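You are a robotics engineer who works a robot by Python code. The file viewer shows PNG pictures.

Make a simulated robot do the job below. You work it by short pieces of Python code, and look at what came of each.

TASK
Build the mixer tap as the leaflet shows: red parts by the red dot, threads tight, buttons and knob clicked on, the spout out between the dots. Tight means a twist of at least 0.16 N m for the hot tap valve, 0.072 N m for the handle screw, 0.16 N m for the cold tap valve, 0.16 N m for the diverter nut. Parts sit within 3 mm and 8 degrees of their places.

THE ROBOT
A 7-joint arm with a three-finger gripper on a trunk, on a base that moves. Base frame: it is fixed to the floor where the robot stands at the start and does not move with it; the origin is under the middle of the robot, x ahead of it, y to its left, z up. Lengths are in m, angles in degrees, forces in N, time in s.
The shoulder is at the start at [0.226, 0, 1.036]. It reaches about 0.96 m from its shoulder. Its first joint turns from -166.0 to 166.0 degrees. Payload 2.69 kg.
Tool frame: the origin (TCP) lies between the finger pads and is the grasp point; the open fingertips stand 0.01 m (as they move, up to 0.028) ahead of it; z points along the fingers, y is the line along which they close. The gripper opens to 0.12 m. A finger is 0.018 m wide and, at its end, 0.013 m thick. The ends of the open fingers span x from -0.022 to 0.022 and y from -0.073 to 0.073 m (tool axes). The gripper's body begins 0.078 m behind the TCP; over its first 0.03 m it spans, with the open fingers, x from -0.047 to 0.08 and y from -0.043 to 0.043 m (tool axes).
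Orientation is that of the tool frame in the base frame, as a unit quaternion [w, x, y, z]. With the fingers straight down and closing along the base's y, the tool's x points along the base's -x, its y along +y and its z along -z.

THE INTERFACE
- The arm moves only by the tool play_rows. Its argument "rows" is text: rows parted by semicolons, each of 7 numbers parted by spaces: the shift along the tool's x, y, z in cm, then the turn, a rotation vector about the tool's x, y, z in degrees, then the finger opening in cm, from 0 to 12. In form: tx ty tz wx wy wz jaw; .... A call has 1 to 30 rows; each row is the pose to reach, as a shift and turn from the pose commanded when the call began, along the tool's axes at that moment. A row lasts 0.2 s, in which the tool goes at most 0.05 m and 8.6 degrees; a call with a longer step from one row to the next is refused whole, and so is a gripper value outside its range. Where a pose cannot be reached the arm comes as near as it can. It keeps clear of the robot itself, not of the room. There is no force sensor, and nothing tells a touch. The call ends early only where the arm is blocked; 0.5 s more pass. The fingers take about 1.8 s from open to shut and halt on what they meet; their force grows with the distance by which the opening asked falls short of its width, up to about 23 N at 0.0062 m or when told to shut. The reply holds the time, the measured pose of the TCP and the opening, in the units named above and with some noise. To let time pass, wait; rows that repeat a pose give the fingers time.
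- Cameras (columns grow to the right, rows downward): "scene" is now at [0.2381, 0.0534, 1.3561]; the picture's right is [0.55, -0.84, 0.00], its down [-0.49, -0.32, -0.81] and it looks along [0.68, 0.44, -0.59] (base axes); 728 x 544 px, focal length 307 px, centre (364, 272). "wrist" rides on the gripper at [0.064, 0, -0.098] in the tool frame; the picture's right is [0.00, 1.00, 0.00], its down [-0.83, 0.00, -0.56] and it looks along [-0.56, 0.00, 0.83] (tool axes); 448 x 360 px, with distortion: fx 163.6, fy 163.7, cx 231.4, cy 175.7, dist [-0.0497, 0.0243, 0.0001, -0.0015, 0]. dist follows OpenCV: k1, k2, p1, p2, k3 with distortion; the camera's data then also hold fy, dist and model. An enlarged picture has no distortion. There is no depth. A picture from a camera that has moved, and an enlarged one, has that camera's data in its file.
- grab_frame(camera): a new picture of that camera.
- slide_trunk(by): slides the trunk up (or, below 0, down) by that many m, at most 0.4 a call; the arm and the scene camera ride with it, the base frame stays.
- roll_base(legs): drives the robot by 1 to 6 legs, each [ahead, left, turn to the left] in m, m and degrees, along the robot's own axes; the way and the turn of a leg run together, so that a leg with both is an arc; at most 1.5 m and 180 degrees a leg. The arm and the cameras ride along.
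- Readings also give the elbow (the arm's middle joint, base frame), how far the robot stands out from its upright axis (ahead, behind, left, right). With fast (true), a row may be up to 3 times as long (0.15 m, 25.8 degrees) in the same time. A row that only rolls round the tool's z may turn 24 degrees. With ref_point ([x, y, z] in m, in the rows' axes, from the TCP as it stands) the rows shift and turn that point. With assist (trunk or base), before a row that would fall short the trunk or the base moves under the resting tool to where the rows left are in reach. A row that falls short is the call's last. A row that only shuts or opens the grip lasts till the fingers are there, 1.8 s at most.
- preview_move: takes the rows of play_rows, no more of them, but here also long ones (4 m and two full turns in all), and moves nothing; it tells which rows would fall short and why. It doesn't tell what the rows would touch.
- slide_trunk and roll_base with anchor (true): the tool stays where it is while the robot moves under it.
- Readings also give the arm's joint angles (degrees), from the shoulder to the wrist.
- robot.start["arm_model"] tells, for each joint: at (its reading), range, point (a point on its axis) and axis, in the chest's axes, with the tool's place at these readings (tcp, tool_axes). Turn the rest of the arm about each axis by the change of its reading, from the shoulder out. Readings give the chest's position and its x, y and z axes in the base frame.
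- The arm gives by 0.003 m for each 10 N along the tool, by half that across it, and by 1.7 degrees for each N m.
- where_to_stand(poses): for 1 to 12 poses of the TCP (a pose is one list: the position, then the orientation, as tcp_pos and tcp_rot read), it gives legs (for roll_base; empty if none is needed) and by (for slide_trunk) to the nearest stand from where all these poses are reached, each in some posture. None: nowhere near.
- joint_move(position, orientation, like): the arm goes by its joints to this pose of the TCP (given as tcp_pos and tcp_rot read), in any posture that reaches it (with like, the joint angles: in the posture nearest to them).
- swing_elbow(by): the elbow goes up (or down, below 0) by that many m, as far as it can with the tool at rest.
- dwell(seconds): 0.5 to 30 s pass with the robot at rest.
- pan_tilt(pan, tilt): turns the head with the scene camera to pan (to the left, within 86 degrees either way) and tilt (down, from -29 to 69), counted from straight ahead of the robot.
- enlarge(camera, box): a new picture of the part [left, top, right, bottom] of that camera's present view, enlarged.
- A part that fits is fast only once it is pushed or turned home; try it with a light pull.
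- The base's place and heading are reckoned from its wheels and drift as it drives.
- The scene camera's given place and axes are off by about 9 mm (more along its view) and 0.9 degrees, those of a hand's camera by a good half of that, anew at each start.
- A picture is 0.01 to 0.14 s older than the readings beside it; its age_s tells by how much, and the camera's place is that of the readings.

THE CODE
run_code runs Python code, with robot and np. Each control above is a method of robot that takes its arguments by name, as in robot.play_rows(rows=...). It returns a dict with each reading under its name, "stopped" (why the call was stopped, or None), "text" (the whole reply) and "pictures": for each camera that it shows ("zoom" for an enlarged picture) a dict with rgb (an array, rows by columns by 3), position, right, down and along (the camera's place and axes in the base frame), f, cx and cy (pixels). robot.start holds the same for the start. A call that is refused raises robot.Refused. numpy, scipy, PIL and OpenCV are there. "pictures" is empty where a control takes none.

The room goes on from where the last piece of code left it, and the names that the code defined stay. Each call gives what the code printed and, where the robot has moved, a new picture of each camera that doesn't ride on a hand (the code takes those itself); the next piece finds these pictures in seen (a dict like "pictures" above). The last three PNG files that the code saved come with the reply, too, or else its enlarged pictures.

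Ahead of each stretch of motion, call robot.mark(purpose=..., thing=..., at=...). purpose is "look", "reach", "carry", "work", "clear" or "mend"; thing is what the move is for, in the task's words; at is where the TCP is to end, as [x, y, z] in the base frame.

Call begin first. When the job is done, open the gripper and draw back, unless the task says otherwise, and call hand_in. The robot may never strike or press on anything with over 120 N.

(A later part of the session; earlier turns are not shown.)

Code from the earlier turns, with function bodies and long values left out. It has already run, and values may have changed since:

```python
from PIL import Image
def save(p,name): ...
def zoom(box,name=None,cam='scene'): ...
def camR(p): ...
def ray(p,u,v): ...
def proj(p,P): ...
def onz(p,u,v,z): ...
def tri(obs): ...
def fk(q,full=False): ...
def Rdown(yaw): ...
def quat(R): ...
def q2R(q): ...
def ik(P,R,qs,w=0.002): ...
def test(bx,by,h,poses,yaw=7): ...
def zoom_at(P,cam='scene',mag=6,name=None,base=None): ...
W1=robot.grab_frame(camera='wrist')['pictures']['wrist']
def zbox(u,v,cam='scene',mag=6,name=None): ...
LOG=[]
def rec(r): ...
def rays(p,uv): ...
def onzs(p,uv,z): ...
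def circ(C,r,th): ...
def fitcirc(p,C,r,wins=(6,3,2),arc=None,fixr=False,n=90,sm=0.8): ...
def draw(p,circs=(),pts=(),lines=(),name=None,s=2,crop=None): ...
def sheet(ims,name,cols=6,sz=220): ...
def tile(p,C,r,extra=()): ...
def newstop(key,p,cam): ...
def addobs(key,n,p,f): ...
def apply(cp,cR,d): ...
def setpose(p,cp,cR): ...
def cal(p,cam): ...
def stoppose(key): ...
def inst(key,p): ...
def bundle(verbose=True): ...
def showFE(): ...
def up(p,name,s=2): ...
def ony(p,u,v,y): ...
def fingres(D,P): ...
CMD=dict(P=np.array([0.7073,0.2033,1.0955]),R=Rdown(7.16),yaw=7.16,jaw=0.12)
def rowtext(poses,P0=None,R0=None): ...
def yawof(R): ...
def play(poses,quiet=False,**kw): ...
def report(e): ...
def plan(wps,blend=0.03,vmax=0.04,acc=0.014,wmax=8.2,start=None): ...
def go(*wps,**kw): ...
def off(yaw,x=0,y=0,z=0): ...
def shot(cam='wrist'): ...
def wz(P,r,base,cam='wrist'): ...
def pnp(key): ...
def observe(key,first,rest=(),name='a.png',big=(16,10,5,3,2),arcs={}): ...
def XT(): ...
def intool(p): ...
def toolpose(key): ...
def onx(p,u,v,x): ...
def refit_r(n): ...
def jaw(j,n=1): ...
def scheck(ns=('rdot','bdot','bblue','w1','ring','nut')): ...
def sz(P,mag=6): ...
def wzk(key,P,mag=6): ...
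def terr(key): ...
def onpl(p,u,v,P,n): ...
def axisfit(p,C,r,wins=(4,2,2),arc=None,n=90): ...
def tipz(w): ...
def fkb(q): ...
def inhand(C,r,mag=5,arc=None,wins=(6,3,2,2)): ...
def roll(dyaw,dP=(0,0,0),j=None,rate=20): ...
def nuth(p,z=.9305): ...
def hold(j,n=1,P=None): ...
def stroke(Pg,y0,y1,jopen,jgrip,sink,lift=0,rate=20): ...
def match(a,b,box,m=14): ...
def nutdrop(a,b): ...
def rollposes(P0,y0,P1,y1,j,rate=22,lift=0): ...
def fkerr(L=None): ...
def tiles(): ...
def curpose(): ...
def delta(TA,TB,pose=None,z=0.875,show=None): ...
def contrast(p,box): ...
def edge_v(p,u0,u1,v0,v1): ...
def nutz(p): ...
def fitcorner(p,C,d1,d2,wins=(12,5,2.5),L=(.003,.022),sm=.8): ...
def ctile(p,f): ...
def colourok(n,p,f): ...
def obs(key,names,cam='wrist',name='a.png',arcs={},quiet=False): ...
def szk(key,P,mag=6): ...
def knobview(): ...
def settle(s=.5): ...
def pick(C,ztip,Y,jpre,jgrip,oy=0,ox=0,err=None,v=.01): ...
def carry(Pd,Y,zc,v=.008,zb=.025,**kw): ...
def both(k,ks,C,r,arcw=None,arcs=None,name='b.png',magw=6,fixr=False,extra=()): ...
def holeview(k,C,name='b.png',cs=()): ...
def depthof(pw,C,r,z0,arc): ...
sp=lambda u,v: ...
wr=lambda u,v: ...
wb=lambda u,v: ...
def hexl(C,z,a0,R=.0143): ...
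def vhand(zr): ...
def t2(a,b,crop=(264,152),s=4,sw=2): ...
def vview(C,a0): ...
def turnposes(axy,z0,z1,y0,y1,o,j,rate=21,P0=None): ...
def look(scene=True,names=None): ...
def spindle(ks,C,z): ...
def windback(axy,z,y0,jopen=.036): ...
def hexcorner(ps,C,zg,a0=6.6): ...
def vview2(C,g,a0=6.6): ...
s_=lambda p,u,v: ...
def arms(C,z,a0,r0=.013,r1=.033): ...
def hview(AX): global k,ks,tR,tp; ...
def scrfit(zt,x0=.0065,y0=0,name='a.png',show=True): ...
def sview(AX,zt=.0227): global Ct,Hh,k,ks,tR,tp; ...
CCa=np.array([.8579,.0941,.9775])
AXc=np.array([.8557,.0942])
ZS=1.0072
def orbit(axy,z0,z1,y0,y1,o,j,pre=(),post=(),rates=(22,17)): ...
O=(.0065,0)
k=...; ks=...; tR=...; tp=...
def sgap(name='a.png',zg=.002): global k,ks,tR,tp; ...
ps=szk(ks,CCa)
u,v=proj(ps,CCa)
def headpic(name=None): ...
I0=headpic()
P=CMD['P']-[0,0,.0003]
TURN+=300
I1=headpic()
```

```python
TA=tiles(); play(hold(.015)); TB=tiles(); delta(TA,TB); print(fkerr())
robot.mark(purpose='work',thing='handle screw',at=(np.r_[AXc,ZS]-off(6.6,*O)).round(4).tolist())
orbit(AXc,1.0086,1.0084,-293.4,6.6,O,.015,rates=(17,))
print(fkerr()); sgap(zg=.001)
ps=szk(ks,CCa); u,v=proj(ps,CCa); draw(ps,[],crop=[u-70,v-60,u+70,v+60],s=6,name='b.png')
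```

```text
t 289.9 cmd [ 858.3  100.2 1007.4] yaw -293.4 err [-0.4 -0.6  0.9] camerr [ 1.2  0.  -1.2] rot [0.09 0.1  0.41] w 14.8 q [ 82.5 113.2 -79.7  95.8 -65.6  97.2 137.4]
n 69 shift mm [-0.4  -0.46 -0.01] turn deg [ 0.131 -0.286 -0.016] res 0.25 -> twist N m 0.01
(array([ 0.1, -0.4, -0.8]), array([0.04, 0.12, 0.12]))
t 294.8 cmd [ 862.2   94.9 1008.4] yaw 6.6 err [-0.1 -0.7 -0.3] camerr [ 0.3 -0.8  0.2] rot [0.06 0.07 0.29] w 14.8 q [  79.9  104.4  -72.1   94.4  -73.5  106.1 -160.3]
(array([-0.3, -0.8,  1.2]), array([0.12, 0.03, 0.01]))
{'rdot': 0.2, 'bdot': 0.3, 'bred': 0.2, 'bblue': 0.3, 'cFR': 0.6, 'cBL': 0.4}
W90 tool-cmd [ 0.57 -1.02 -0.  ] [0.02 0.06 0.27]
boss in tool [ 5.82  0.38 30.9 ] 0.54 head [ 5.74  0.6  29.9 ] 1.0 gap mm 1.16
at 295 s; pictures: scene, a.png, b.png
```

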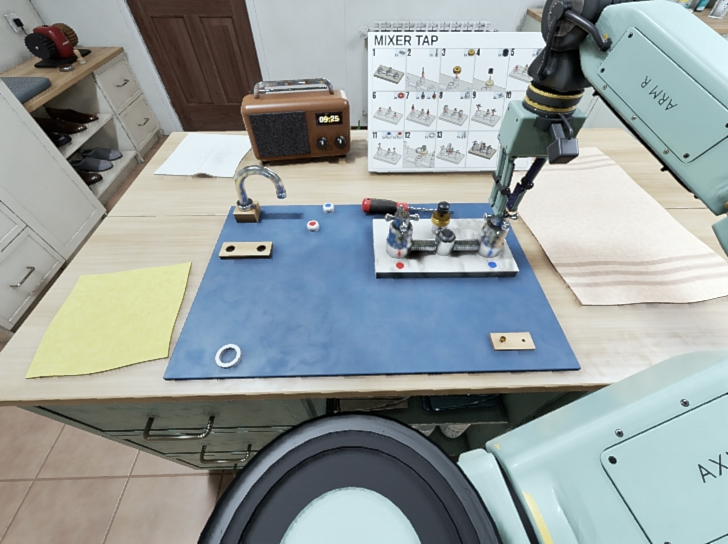

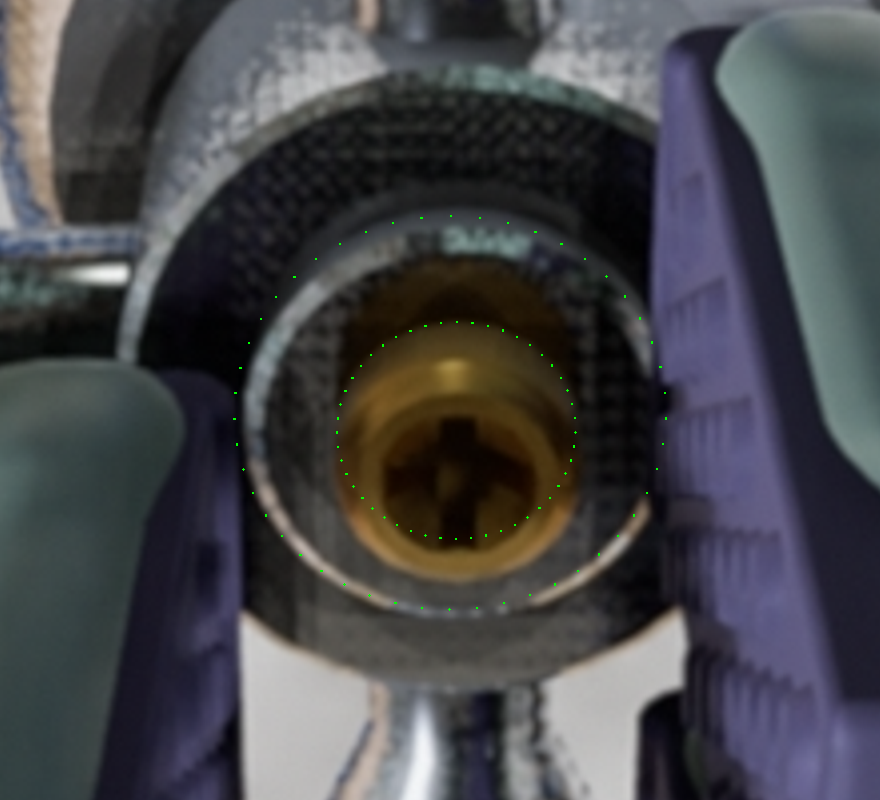

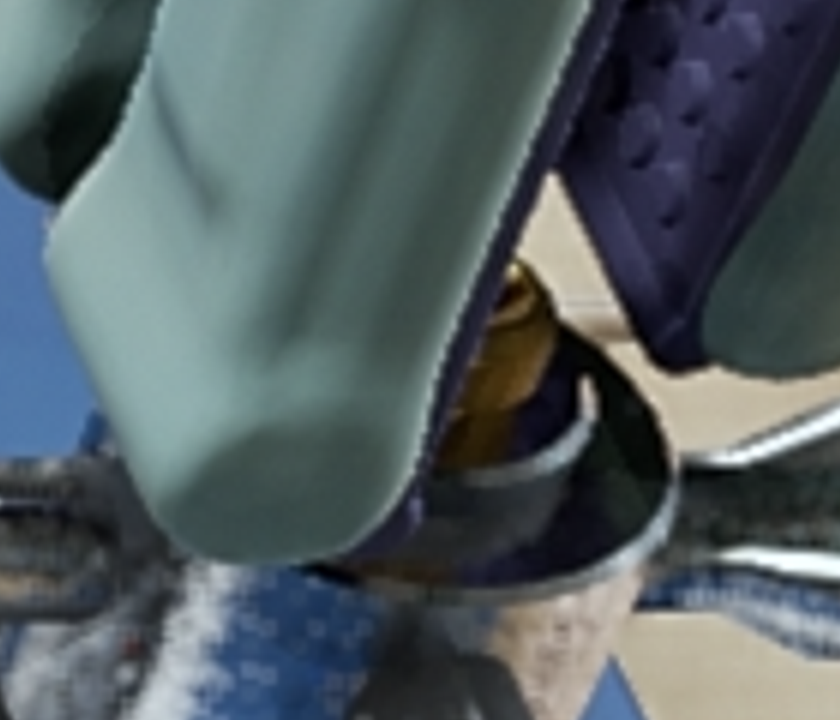

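```python
I0=headpic()
robot.mark(purpose='work',thing='handle screw',at=(np.r_[AXc,ZS]-off(-293.4,*O)).round(4).tolist())
P=CMD['P']+[.0003,.0003,-.0008]
orbit(AXc,1.0074,1.0070,6.6,-293.4,O,.001,pre=[(P,CMD['R'],.015),(P,CMD['R'],.001)],rates=(17,)); TURN+=300
print(fkerr(),TURN)
I1=headpic(); sheet([('before',I0),('after',I1)],'a.png',cols=2,sz=600)
k,ks,tp,tR=look(); save(szk(ks,CCa),'b.png')
```

```text
refused 17 row 8 steps farther than a row can; nothing moved
(array([-0.3, -0.8,  1.2]), array([0.12, 0.03, 0.01])) 1018.4
{'rdot': 0.2, 'bdot': 0.3, 'bred': 0.2, 'bblue': 0.3, 'cFR': 0.6, 'cBL': 0.5}
W91 tool-cmd [ 0.58 -1.02 -0.01] [0.02 0.06 0.27]
at 295 s; pictures: scene, a.png, b.png
```

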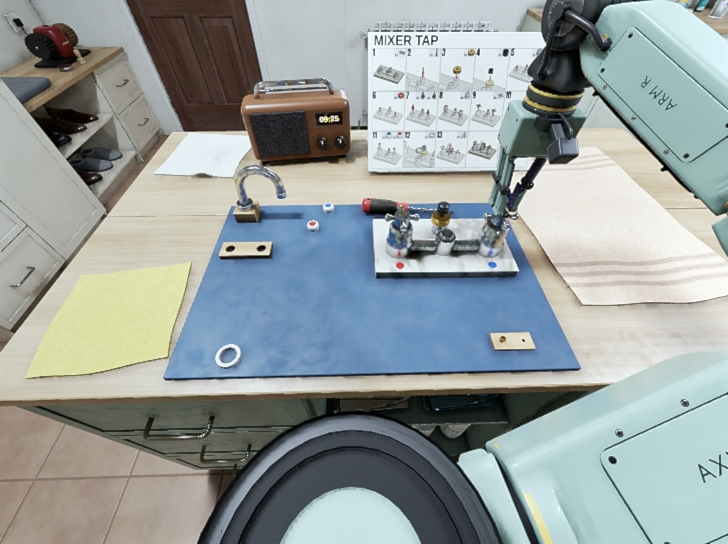

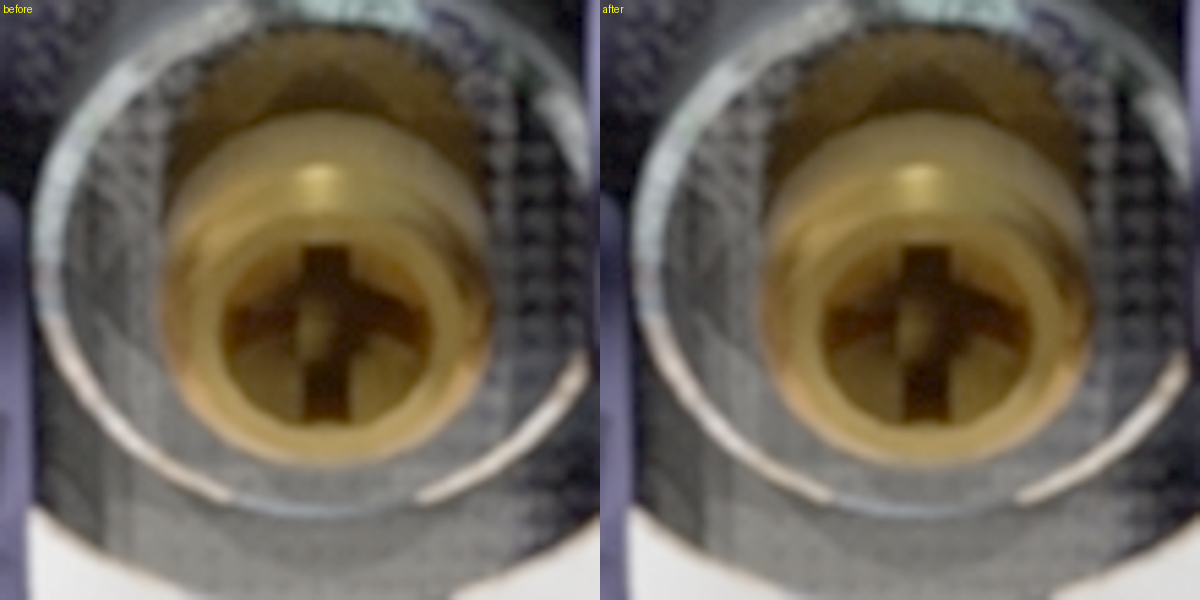

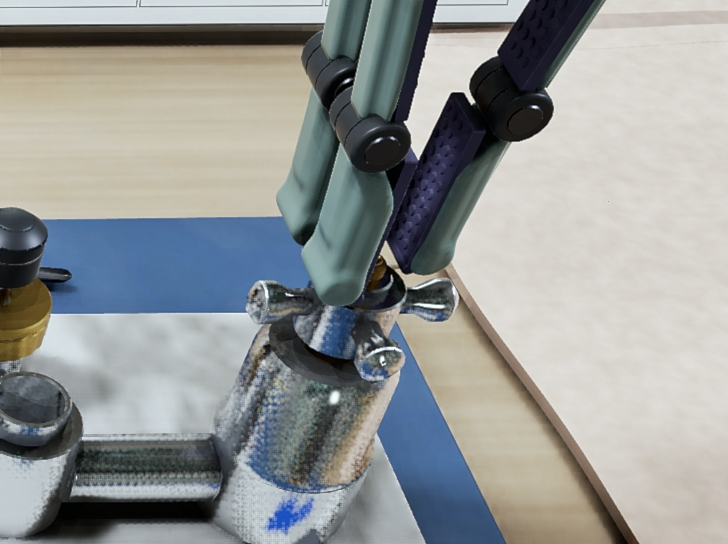

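```python
TURN=718.4
robot.mark(purpose='work',thing='handle screw',at=(np.r_[AXc,ZS]-off(-293.4,*O)).round(4).tolist())
P=CMD['P']+[.0003,.0003,-.0008]
r=orbit(AXc,1.0074,1.0070,6.6,-293.4,O,.001,pre=[(P,CMD['R'],.015),(P,CMD['R'],.001)],rates=(16,15,14)); TURN+=300*(r is not None)
print(fkerr(),TURN)
I1=headpic(); sheet([('before',I0),('after',I1)],'a.png',cols=2,sz=600)
k,ks,tp,tR=look(); save(szk(ks,CCa),'b.png')
```

```text
t 300.0 cmd [ 858.3  100.2 1007. ] yaw -293.4 err [ 0.3 -1.5  1. ] camerr [ 1.6 -1.5  0.8] rot [-0.1   0.19 -0.02] w 9.0 q [ 82.6 114.4 -80.7  95.8 -64.7  96.2 137.3]
(array([ 0.3, -0.1, -0.3]), array([-0.13,  0.15, -0.18])) 1018.4
{'rdot': 0.2, 'bdot': 0.1, 'bblue': 0.2, 'ring': 0.5}
W92 tool-cmd [ 0.98 -0.84  0.53] [-0.18  0.1   0.17]
at 300 s; pictures: scene, a.png, b.png
```

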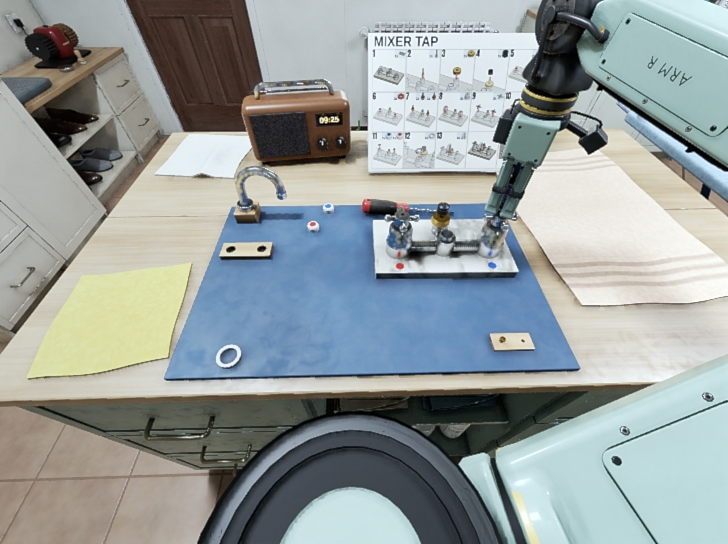

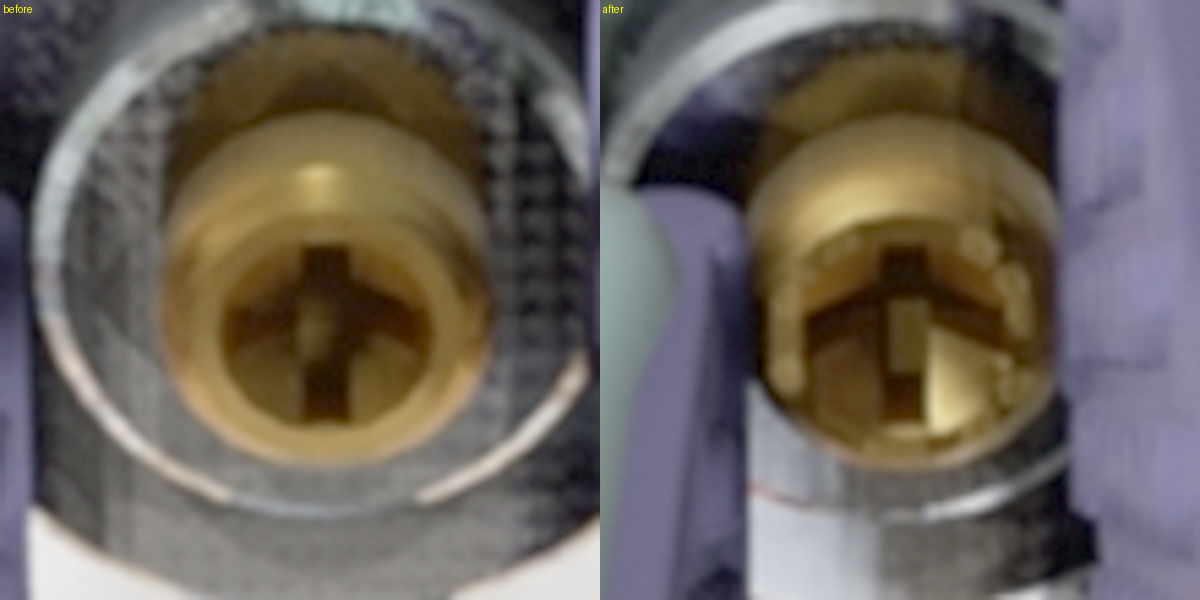

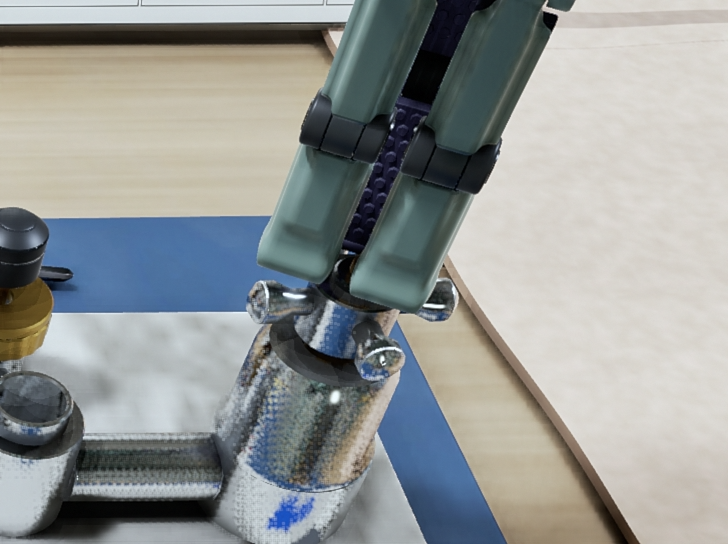

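```python
Y0=-92.
robot.mark(purpose='work',thing='handle screw',at=(np.r_[AXc,ZS]-off(Y0,*O)).round(4).tolist())
orbit(AXc,1.0080,1.0078,-293.4,Y0,O,.015,pre=[(CMD['P']+[0,0,.0006],CMD['R'],.015)],rates=(17,16,15))
print(fkerr()); sgap(zg=.0002); I0=headpic('b.png')
```

```text
t 303.5 cmd [ 855.5   87.7 1007.8] yaw -92.0 err [-0.4 -1.2  1.2] camerr [-0.3 -1.1  1. ] rot [0.13 0.19 0.19] w 15.3 q [ 82.5 107.8 -75.   95.3 -70.3 102.6 -63.5]
(array([-1. , -0.7,  0.7]), array([0.08, 0.1 , 0.02]))
{'bdot': 0.0, 'cBR': 0.1}
W93 tool-cmd [-0.12 -0.8   0.45] [0.15 0.19 0.2 ]
boss in tool [ 6.68  0.86 30.75] 0.51 head [ 6.8   1.54 30.55] 1.0 gap mm -0.07
at 303 s; pictures: scene, a.png, b.png
```

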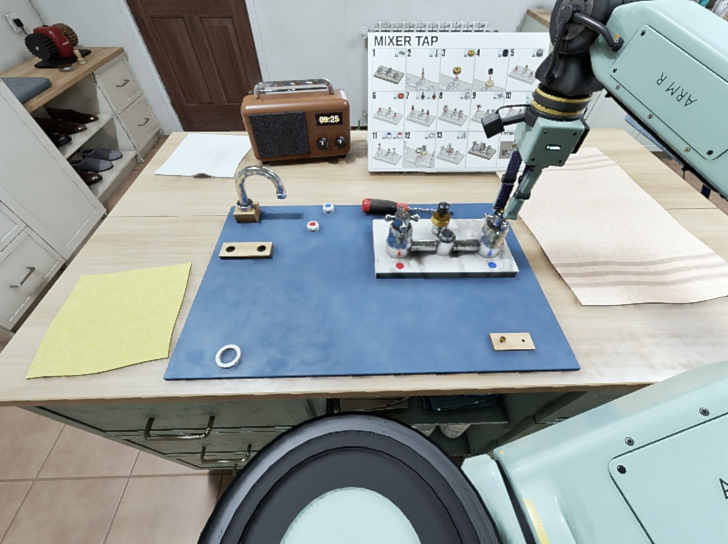

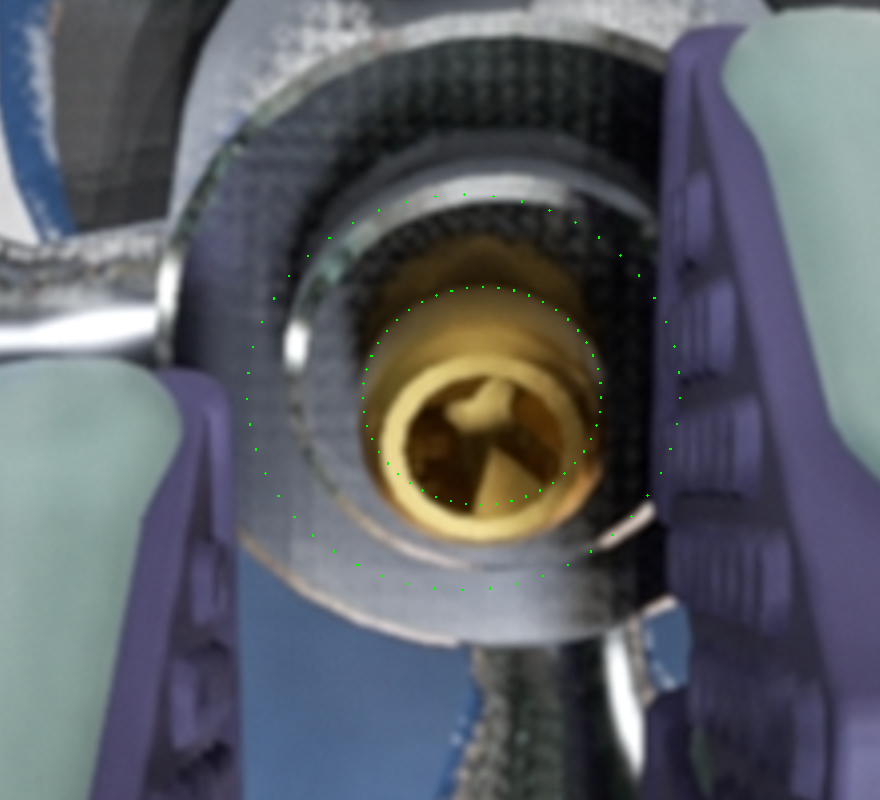

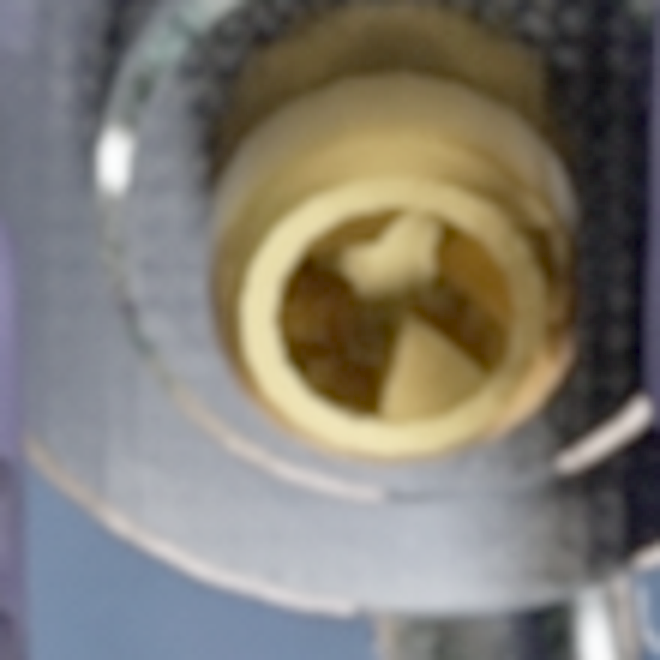

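```python
robot.mark(purpose='work',thing='handle screw',at=(np.r_[AXc,ZS]-off(-175,*O)).round(4).tolist())
P=CMD['P']+[.0007,.0002,-.0009]
A2=AXc+[.0004,.0002]
r=orbit(A2,1.0069,1.0068,Y0,-177,O,0.0,pre=[(P,CMD['R'],.015),(P,CMD['R'],0.0)],rates=(11,8))
print(fkerr())
I1=headpic(); sheet([('before',I0),('after',I1)],'a.png',cols=2,sz=600)
k,ks,tp,tR=look(); save(szk(ks,CCa),'b.png'); TA=tiles()
```

```text
t 306.4 cmd [ 849.6   94.1 1006.8] yaw -177.0 err [-0.7  0.4  0. ] camerr [ 0.1  0.3 -0.3] rot [-0.17  0.18  0.03] w 8.7 q [ 83.9 111.9 -78.3  97.1 -66.6  98.4  21.5]
(array([-0.2, -0.3, -1.3]), array([-0.14,  0.28, -0.19]))
{'rdot': 0.2, 'ring': 0.3, 'cBR': 0.2, 'cBL': 0.5}
W94 tool-cmd [ 0.49 -0.31 -0.14] [-0.13  0.09  0.25]
at 306 s; pictures: scene, a.png, b.png
```

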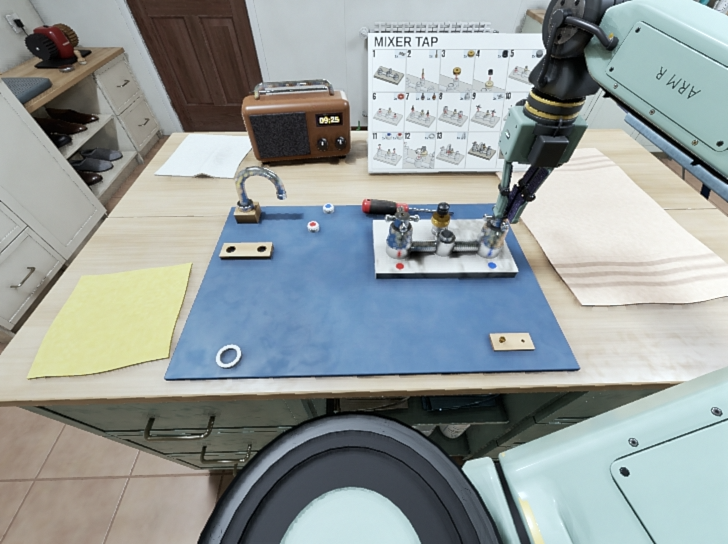

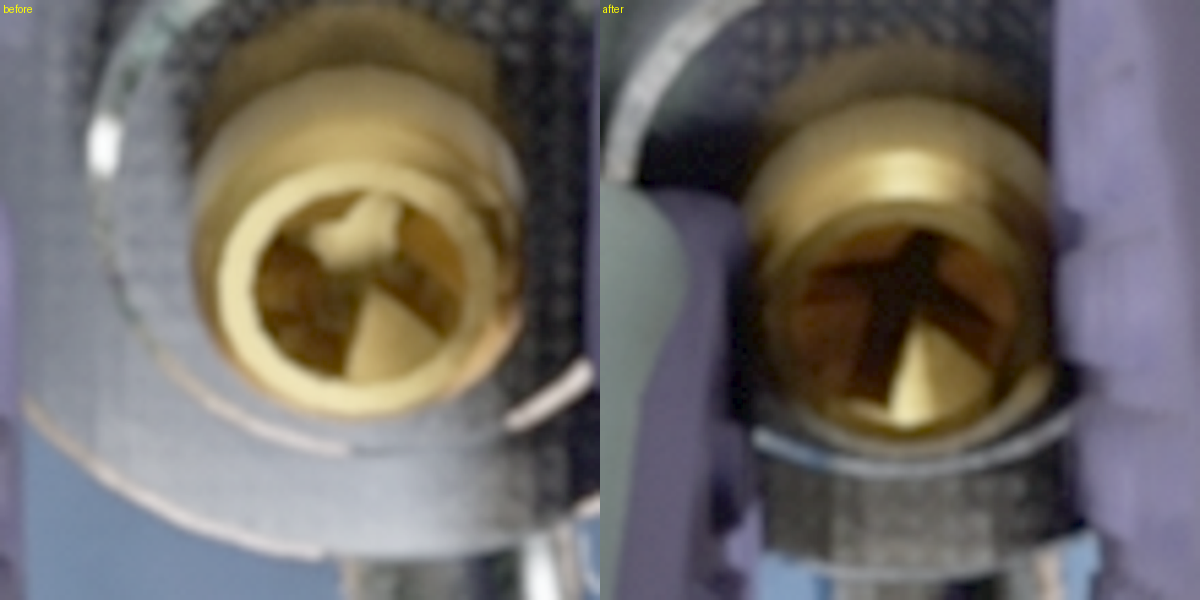

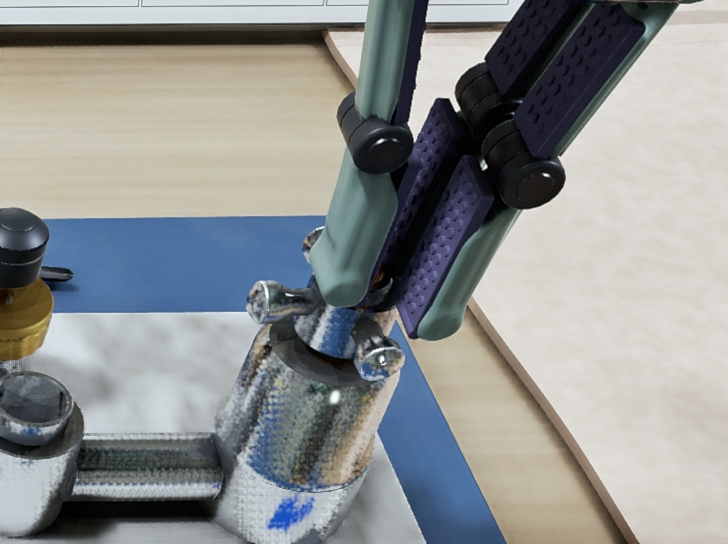

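```python
TURN+=85
robot.mark(purpose='work',thing='handle screw',at=(np.r_[A2,ZS]-off(-222,*O)).round(4).tolist())
r=orbit(A2,1.0068,1.0067,-177,-222,O,0.0,rates=(11,8))
print(fkerr())
I2=headpic(); sheet([('before',I1),('after',I2)],'a.png',cols=2,sz=600)
k,ks,tp,tR=look(); save(szk(ks,CCa),'b.png'); TA=tiles()
```

```text
t 307.9 cmd [ 851.3   98.7 1006.7] yaw -222.0 err [-0.9  1.   0. ] camerr [ 0.8 -0.3  0.1] rot [0.02 0.29 0.16] w 8.7 q [ 83.5 112.9 -78.9  97.  -65.6  97.7  66.5]
(array([-0.3,  0.3,  0.4]), array([-0.02,  0.33,  0.02]))
{'bred': 0.2, 'bblue': 0.1, 'cFR': 0.1, 'cBR': 0.2, 'cBL': 0.6}
W95 tool-cmd [ 0.85 -0.02 -0.2 ] [0.   0.28 0.26]
at 308 s; pictures: scene, a.png, b.png
```

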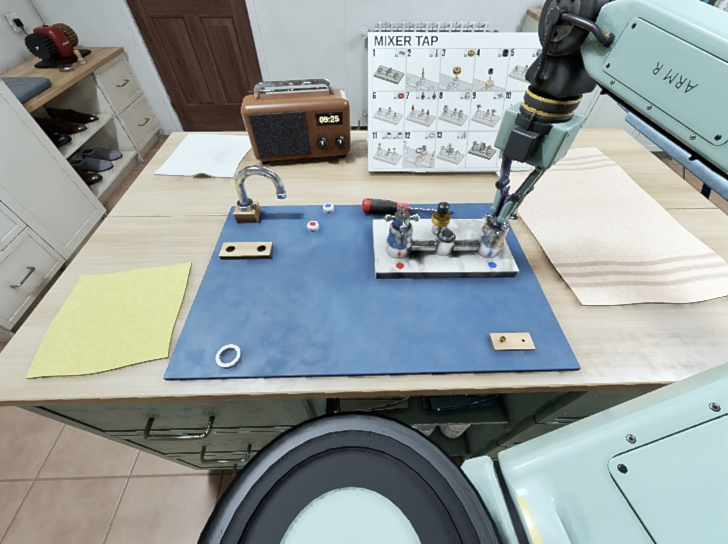

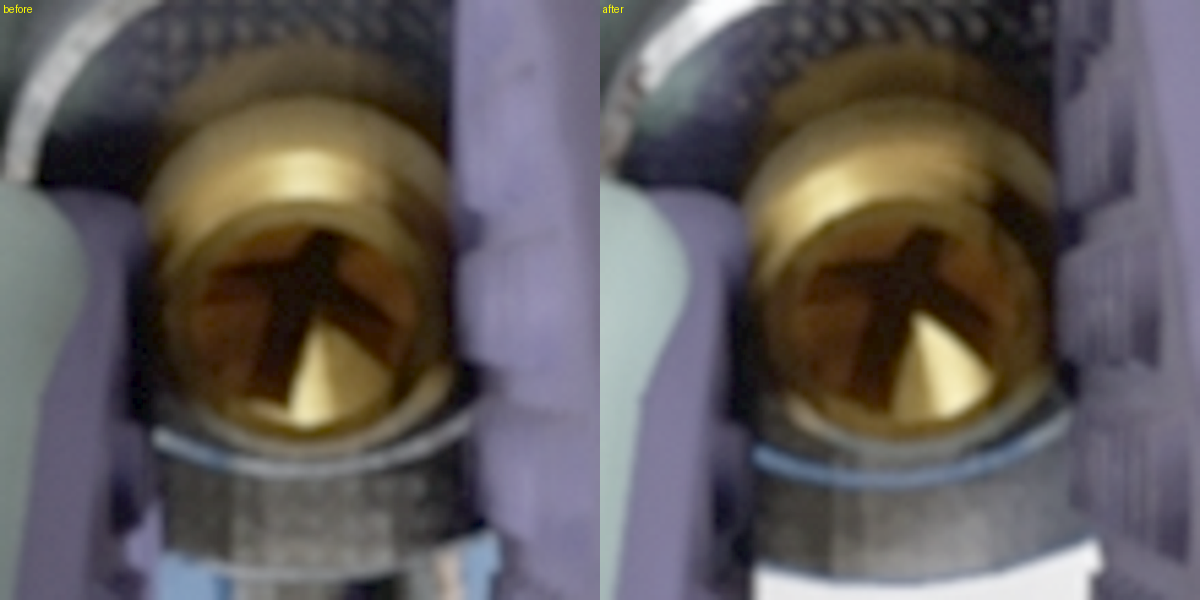

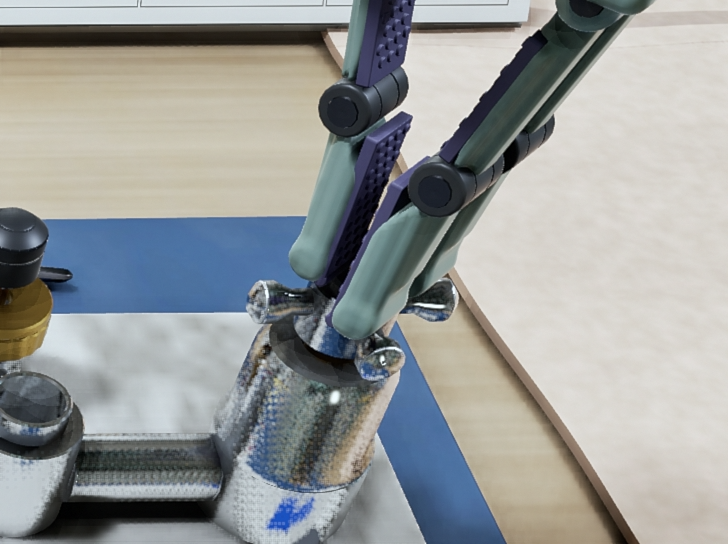

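```python
TURN+=45
robot.mark(purpose='work',thing='handle screw',at=(np.r_[A2,ZS]-off(-293.4,*O)).round(4).tolist())
r=orbit(A2,1.0067,1.0066,-222,-293.4,O,0.0,rates=(15,11)); TURN+=71.4
print(fkerr(),TURN)
I3=headpic(); sheet([('before',I2),('after',I3)],'a.png',cols=2,sz=600)
k,ks,tp,tR=look(); save(szk(ks,CCa),'b.png'); TA=tiles()
```

```text
t 309.5 cmd [ 858.7  100.4 1006.6] yaw -293.4 err [-0.1 -0.2  1.3] camerr [ 0.7 -0.8 -0.3] rot [-0.03  0.04 -0.04] w 8.7 q [ 82.3 112.  -78.6  95.9 -66.6  98.1 138.4]
(array([0.1, 0.2, 0.4]), array([ 0.16, -0.11, -0.3 ])) 1219.8000000000002
{'rdot': 0.1, 'bdot': 0.1, 'bblue': 0.3, 'ring': 0.4, 'cFL': 1.5}
W96 tool-cmd [ 0.74 -0.3  -0.5 ] [-0.08 -0.07  0.16]
at 309 s; pictures: scene, a.png, b.png
```

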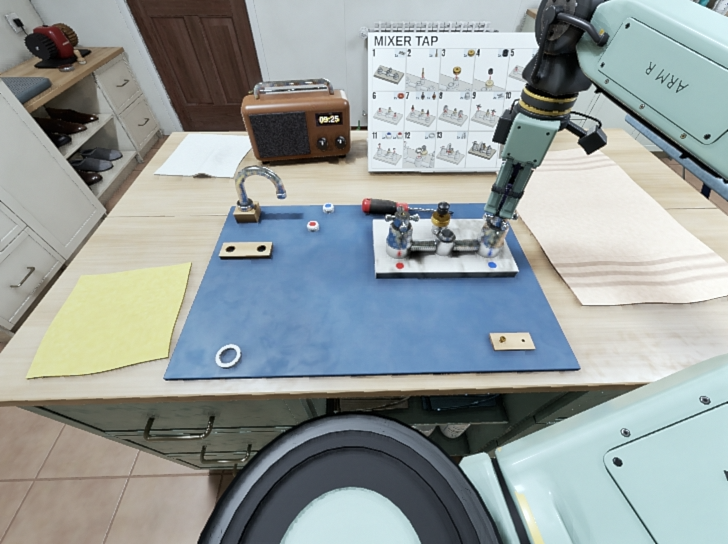

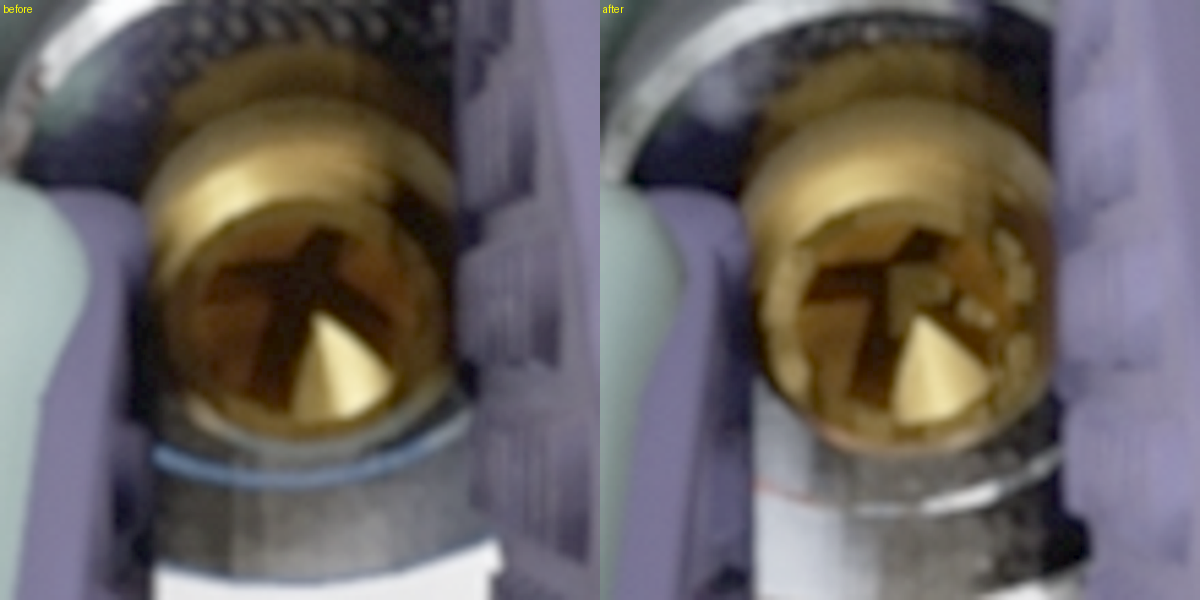

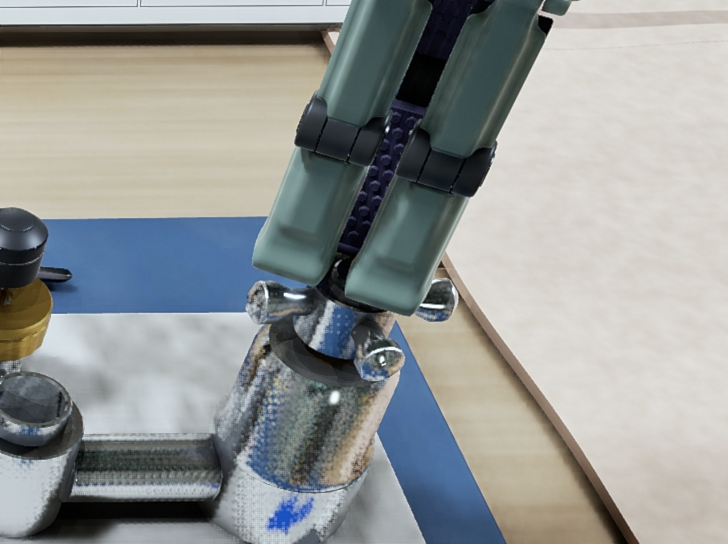

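```python
robot.mark(purpose='work',thing='handle screw',at=(np.r_[A2,ZS]-off(6.6,*O)).round(4).tolist())
orbit(A2,1.0078,1.0076,-293.4,6.6,O,.015,pre=[(CMD['P']+[0,0,.0008],CMD['R'],.015)],rates=(17,16,15))
print(fkerr()); sgap(zg=.0002); I0=headpic()
ps=szk(ks,CCa); u,v=proj(ps,CCa); draw(ps,[],crop=[u-70,v-60,u+70,v+60],s=6,name='b.png')
```

```text
t 314.2 cmd [ 862.6   95.1 1007.6] yaw 6.6 err [-0.1 -0.2  1.1] camerr [0.9 1.  0.7] rot [-0.02  0.05  0.43] w 14.8 q [  80.4  106.3  -74.    94.6  -72.   104.1 -160.8]
(array([-0.4, -0.2,  0.3]), array([-0.12,  0.1 ,  0.08]))
{'rdot': 0.1, 'bdot': 0.2, 'bred': 0.0, 'bblue': 0.1, 'cFR': 0.6, 'cBL': 0.3}
W97 tool-cmd [ 0.57 -0.19  0.63] [-0.08  0.07  0.38]
boss in tool [ 6.01 -0.16 30.73] 0.86 head [ 5.66  0.4  30.53] 0.65 gap mm 0.94
at 314 s; pictures: scene, a.png, b.png
```

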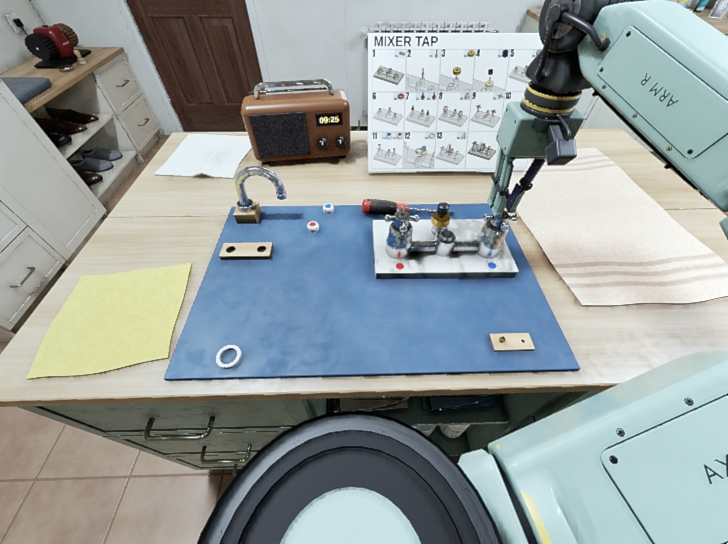

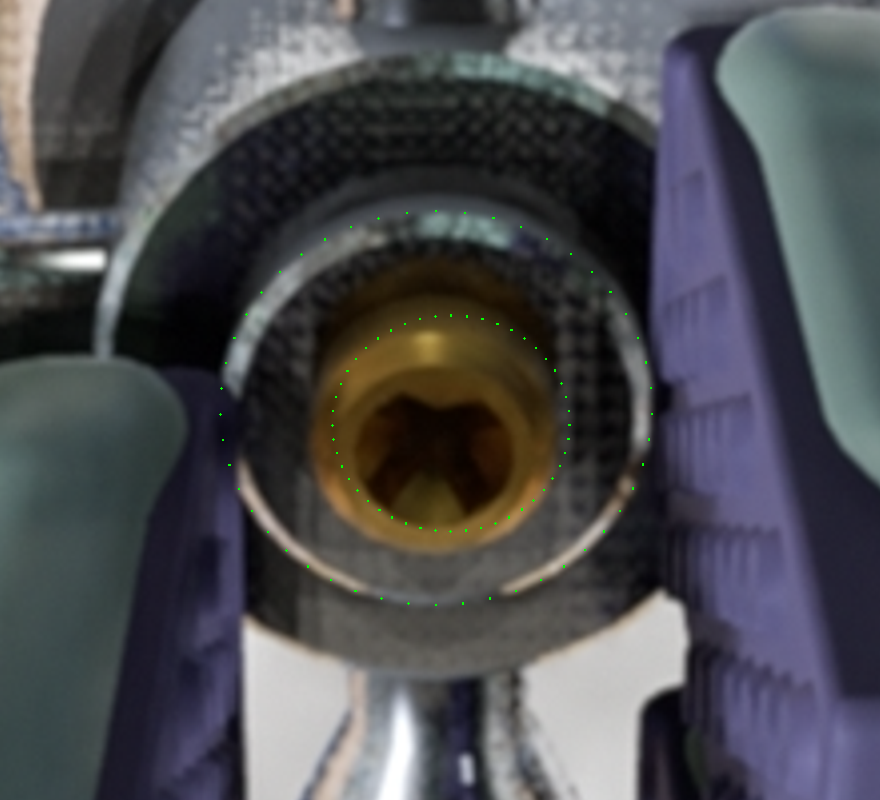

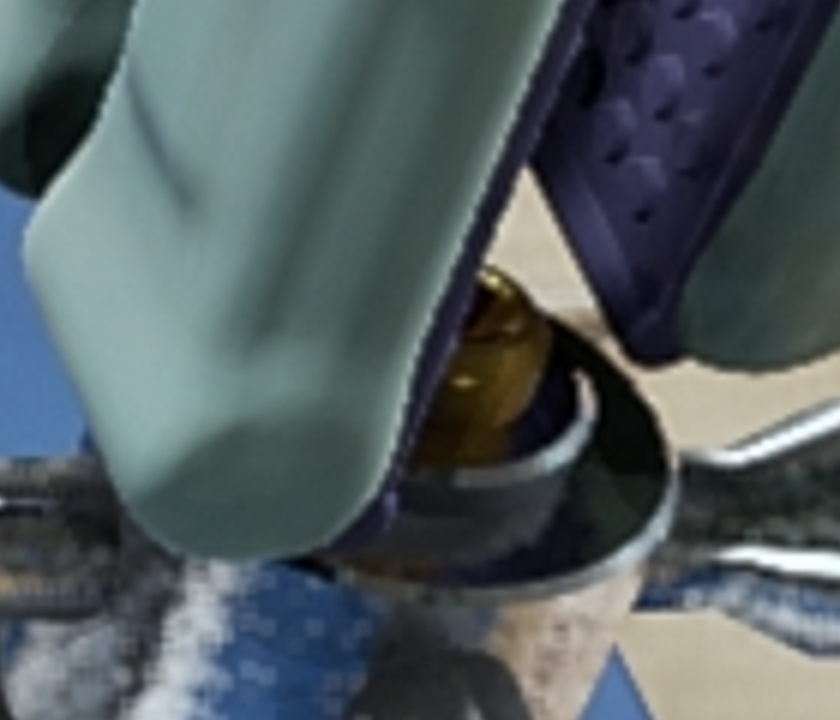

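```python
robot.mark(purpose='work',thing='handle screw',at=(np.r_[A2,ZS]-off(-243.4,*O)).round(4).tolist())
P=CMD['P']+[0,0,-.001]
r=orbit(A2,1.0066,1.0063,6.6,-243.4,O,0.0,pre=[(P,CMD['R'],.015),(P,CMD['R'],0.0)],rates=(16,15,14)); TURN+=250*(r is not None)
print(fkerr(),TURN)
I1=headpic(); sheet([('before',I0),('after',I1)],'a.png',cols=2,sz=600)
k,ks,tp,tR=look(); save(szk(ks,CCa),'b.png'); TA=tiles()
```

```text
t 318.8 cmd [ 853.2  100.2 1006.3] yaw -243.4 err [ 0.3 -0.3  1.4] camerr [ 1.4 -1.4  0.5] rot [-0.1  -0.    0.16] w 9.1 q [ 83.5 113.6 -79.5  97.  -65.2  96.8  87.8]
(array([-0.5, -0.4,  0.6]), array([-0.1 ,  0.05, -0.07])) 1469.8000000000002
{'rdot': 0.2, 'bdot': 0.1, 'bred': 0.1, 'bblue': 0.1, 'cBL': 0.3}
W98 tool-cmd [ 1.   -0.67  0.05] [-0.09  0.01  0.21]
at 319 s; pictures: scene, a.png, b.png
```

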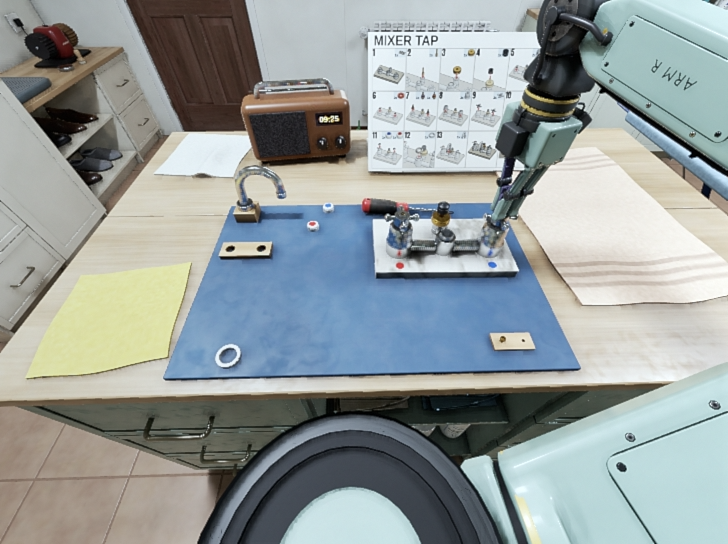

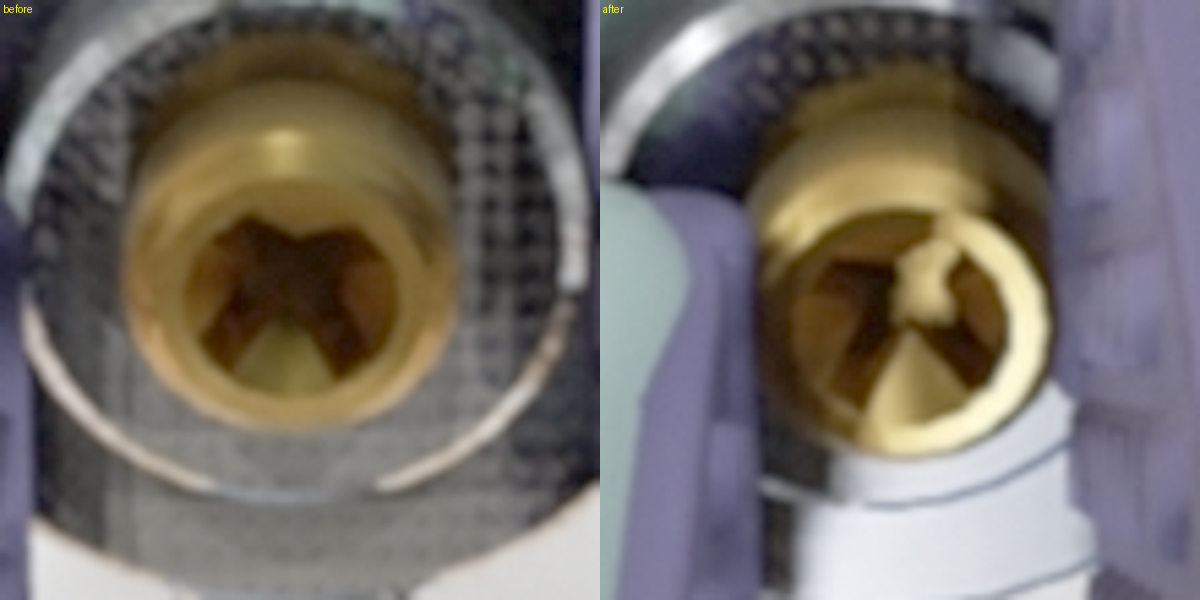

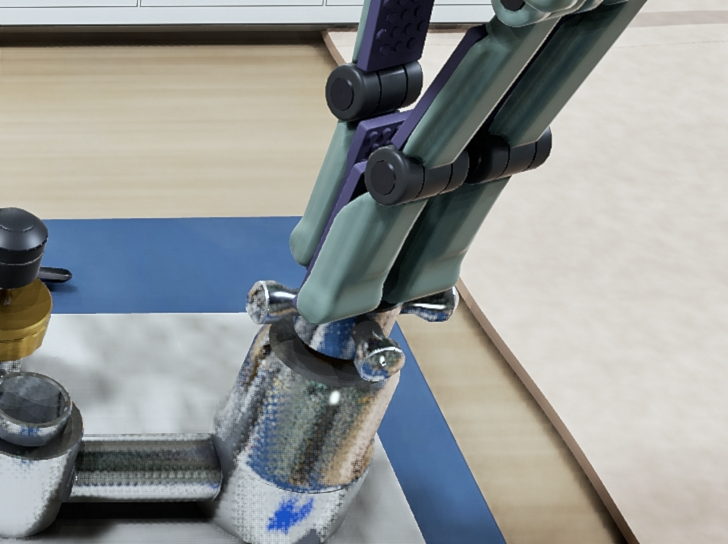

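```python
robot.mark(purpose='work',thing='handle screw',at=(np.r_[A2,ZS]-off(-273.4,*O)).round(4).tolist())
r=orbit(A2,1.0063,1.0063,-243.4,-273.4,O,0.0,rates=(10,8)); TURN+=30
print(fkerr(),TURN)
I2=headpic(); sheet([('before',I1),('after',I2)],'a.png',cols=2,sz=600)
k,ks,tp,tR=look(); save(szk(ks,CCa),'b.png'); TA=tiles()
```

```text
t 320.0 cmd [ 856.5  100.9 1006.3] yaw -273.4 err [ 0.4 -1.5  1.2] camerr [ 0.1 -1.8 -0.5] rot [-0.22 -0.11  0.16] w 9.1 q [ 83.2 114.3 -80.4  96.6 -64.9  95.9 117.5]
(array([-0.2, -1.2, -0.4]), array([-0.23, -0.16, -0.16])) 1499.8000000000002
{'bdot': 0.0, 'bred': 0.1}
W99 tool-cmd [ 0.77 -1.44 -0.32] [-0.18 -0.14  0.12]
at 320 s; pictures: scene, a.png, b.png
```

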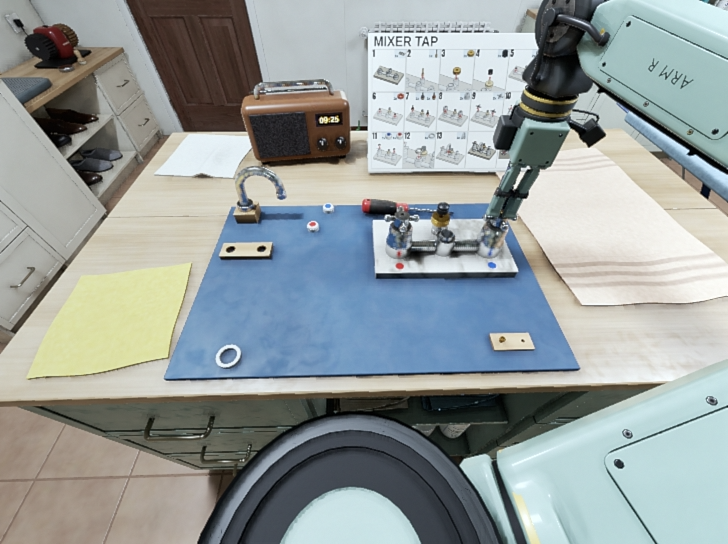

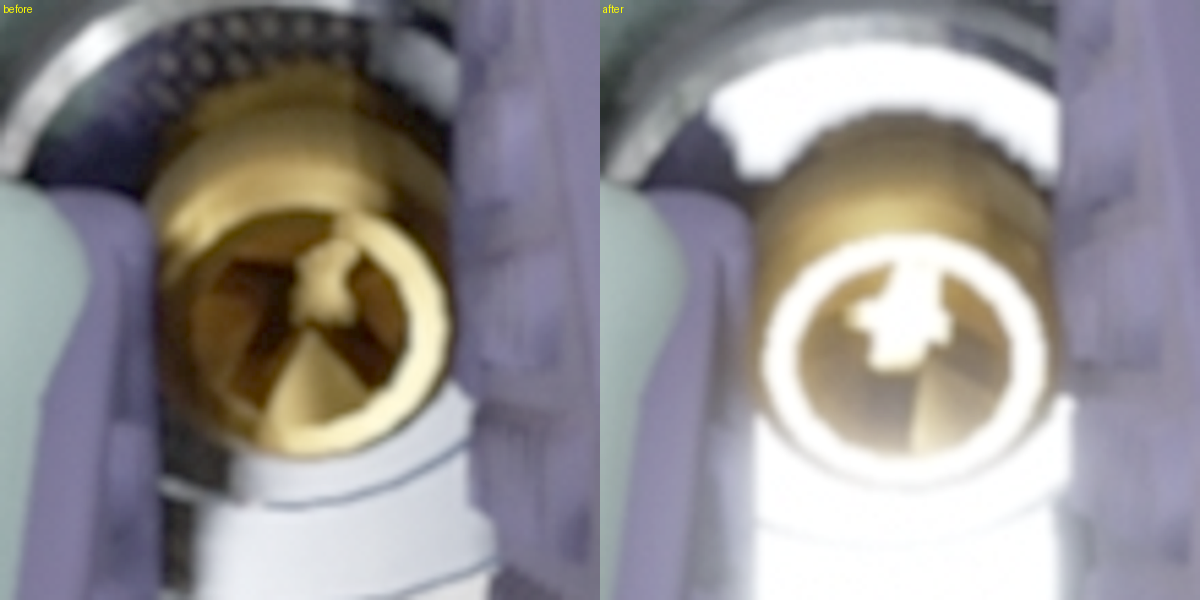

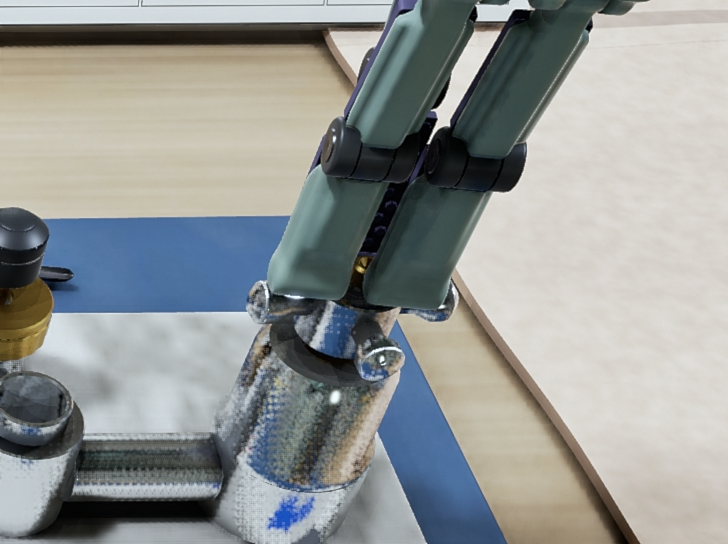

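```python
robot.mark(purpose='clear',thing='handle screw',at=(CMD['P']+[0,0,.025]).round(4).tolist())
La=LOG[-1]
play(hold(.015)); TB=tiles(); x=delta(TA,TB); print(fkerr()); print(La['q'],LOG[-1]['q'])
I3=headpic('a.png')
```

```text
t 320.5 cmd [ 856.5  100.9 1006.3] yaw -273.4 err [-0.3  0.4 -0.6] camerr [1.6 1.2 0.3] rot [-0.3  -0.13 -0.01] w 14.8 q [ 83.1 114.4 -80.5  96.7 -64.8  95.8 117.8]
n 7 shift mm [ 0.3   1.3  -0.06] turn deg [-0.221  0.082 -0.054] res 0.06 -> twist N m 0.03
(array([-0.2,  0.2, -0.7]), array([-0.24, -0.11, -0.3 ]))
[ 83.2 114.3 -80.4  96.6 -64.9  95.9 117.5] [ 83.1 114.4 -80.5  96.7 -64.8  95.8 117.8]
at 321 s; pictures: scene, a.png
```

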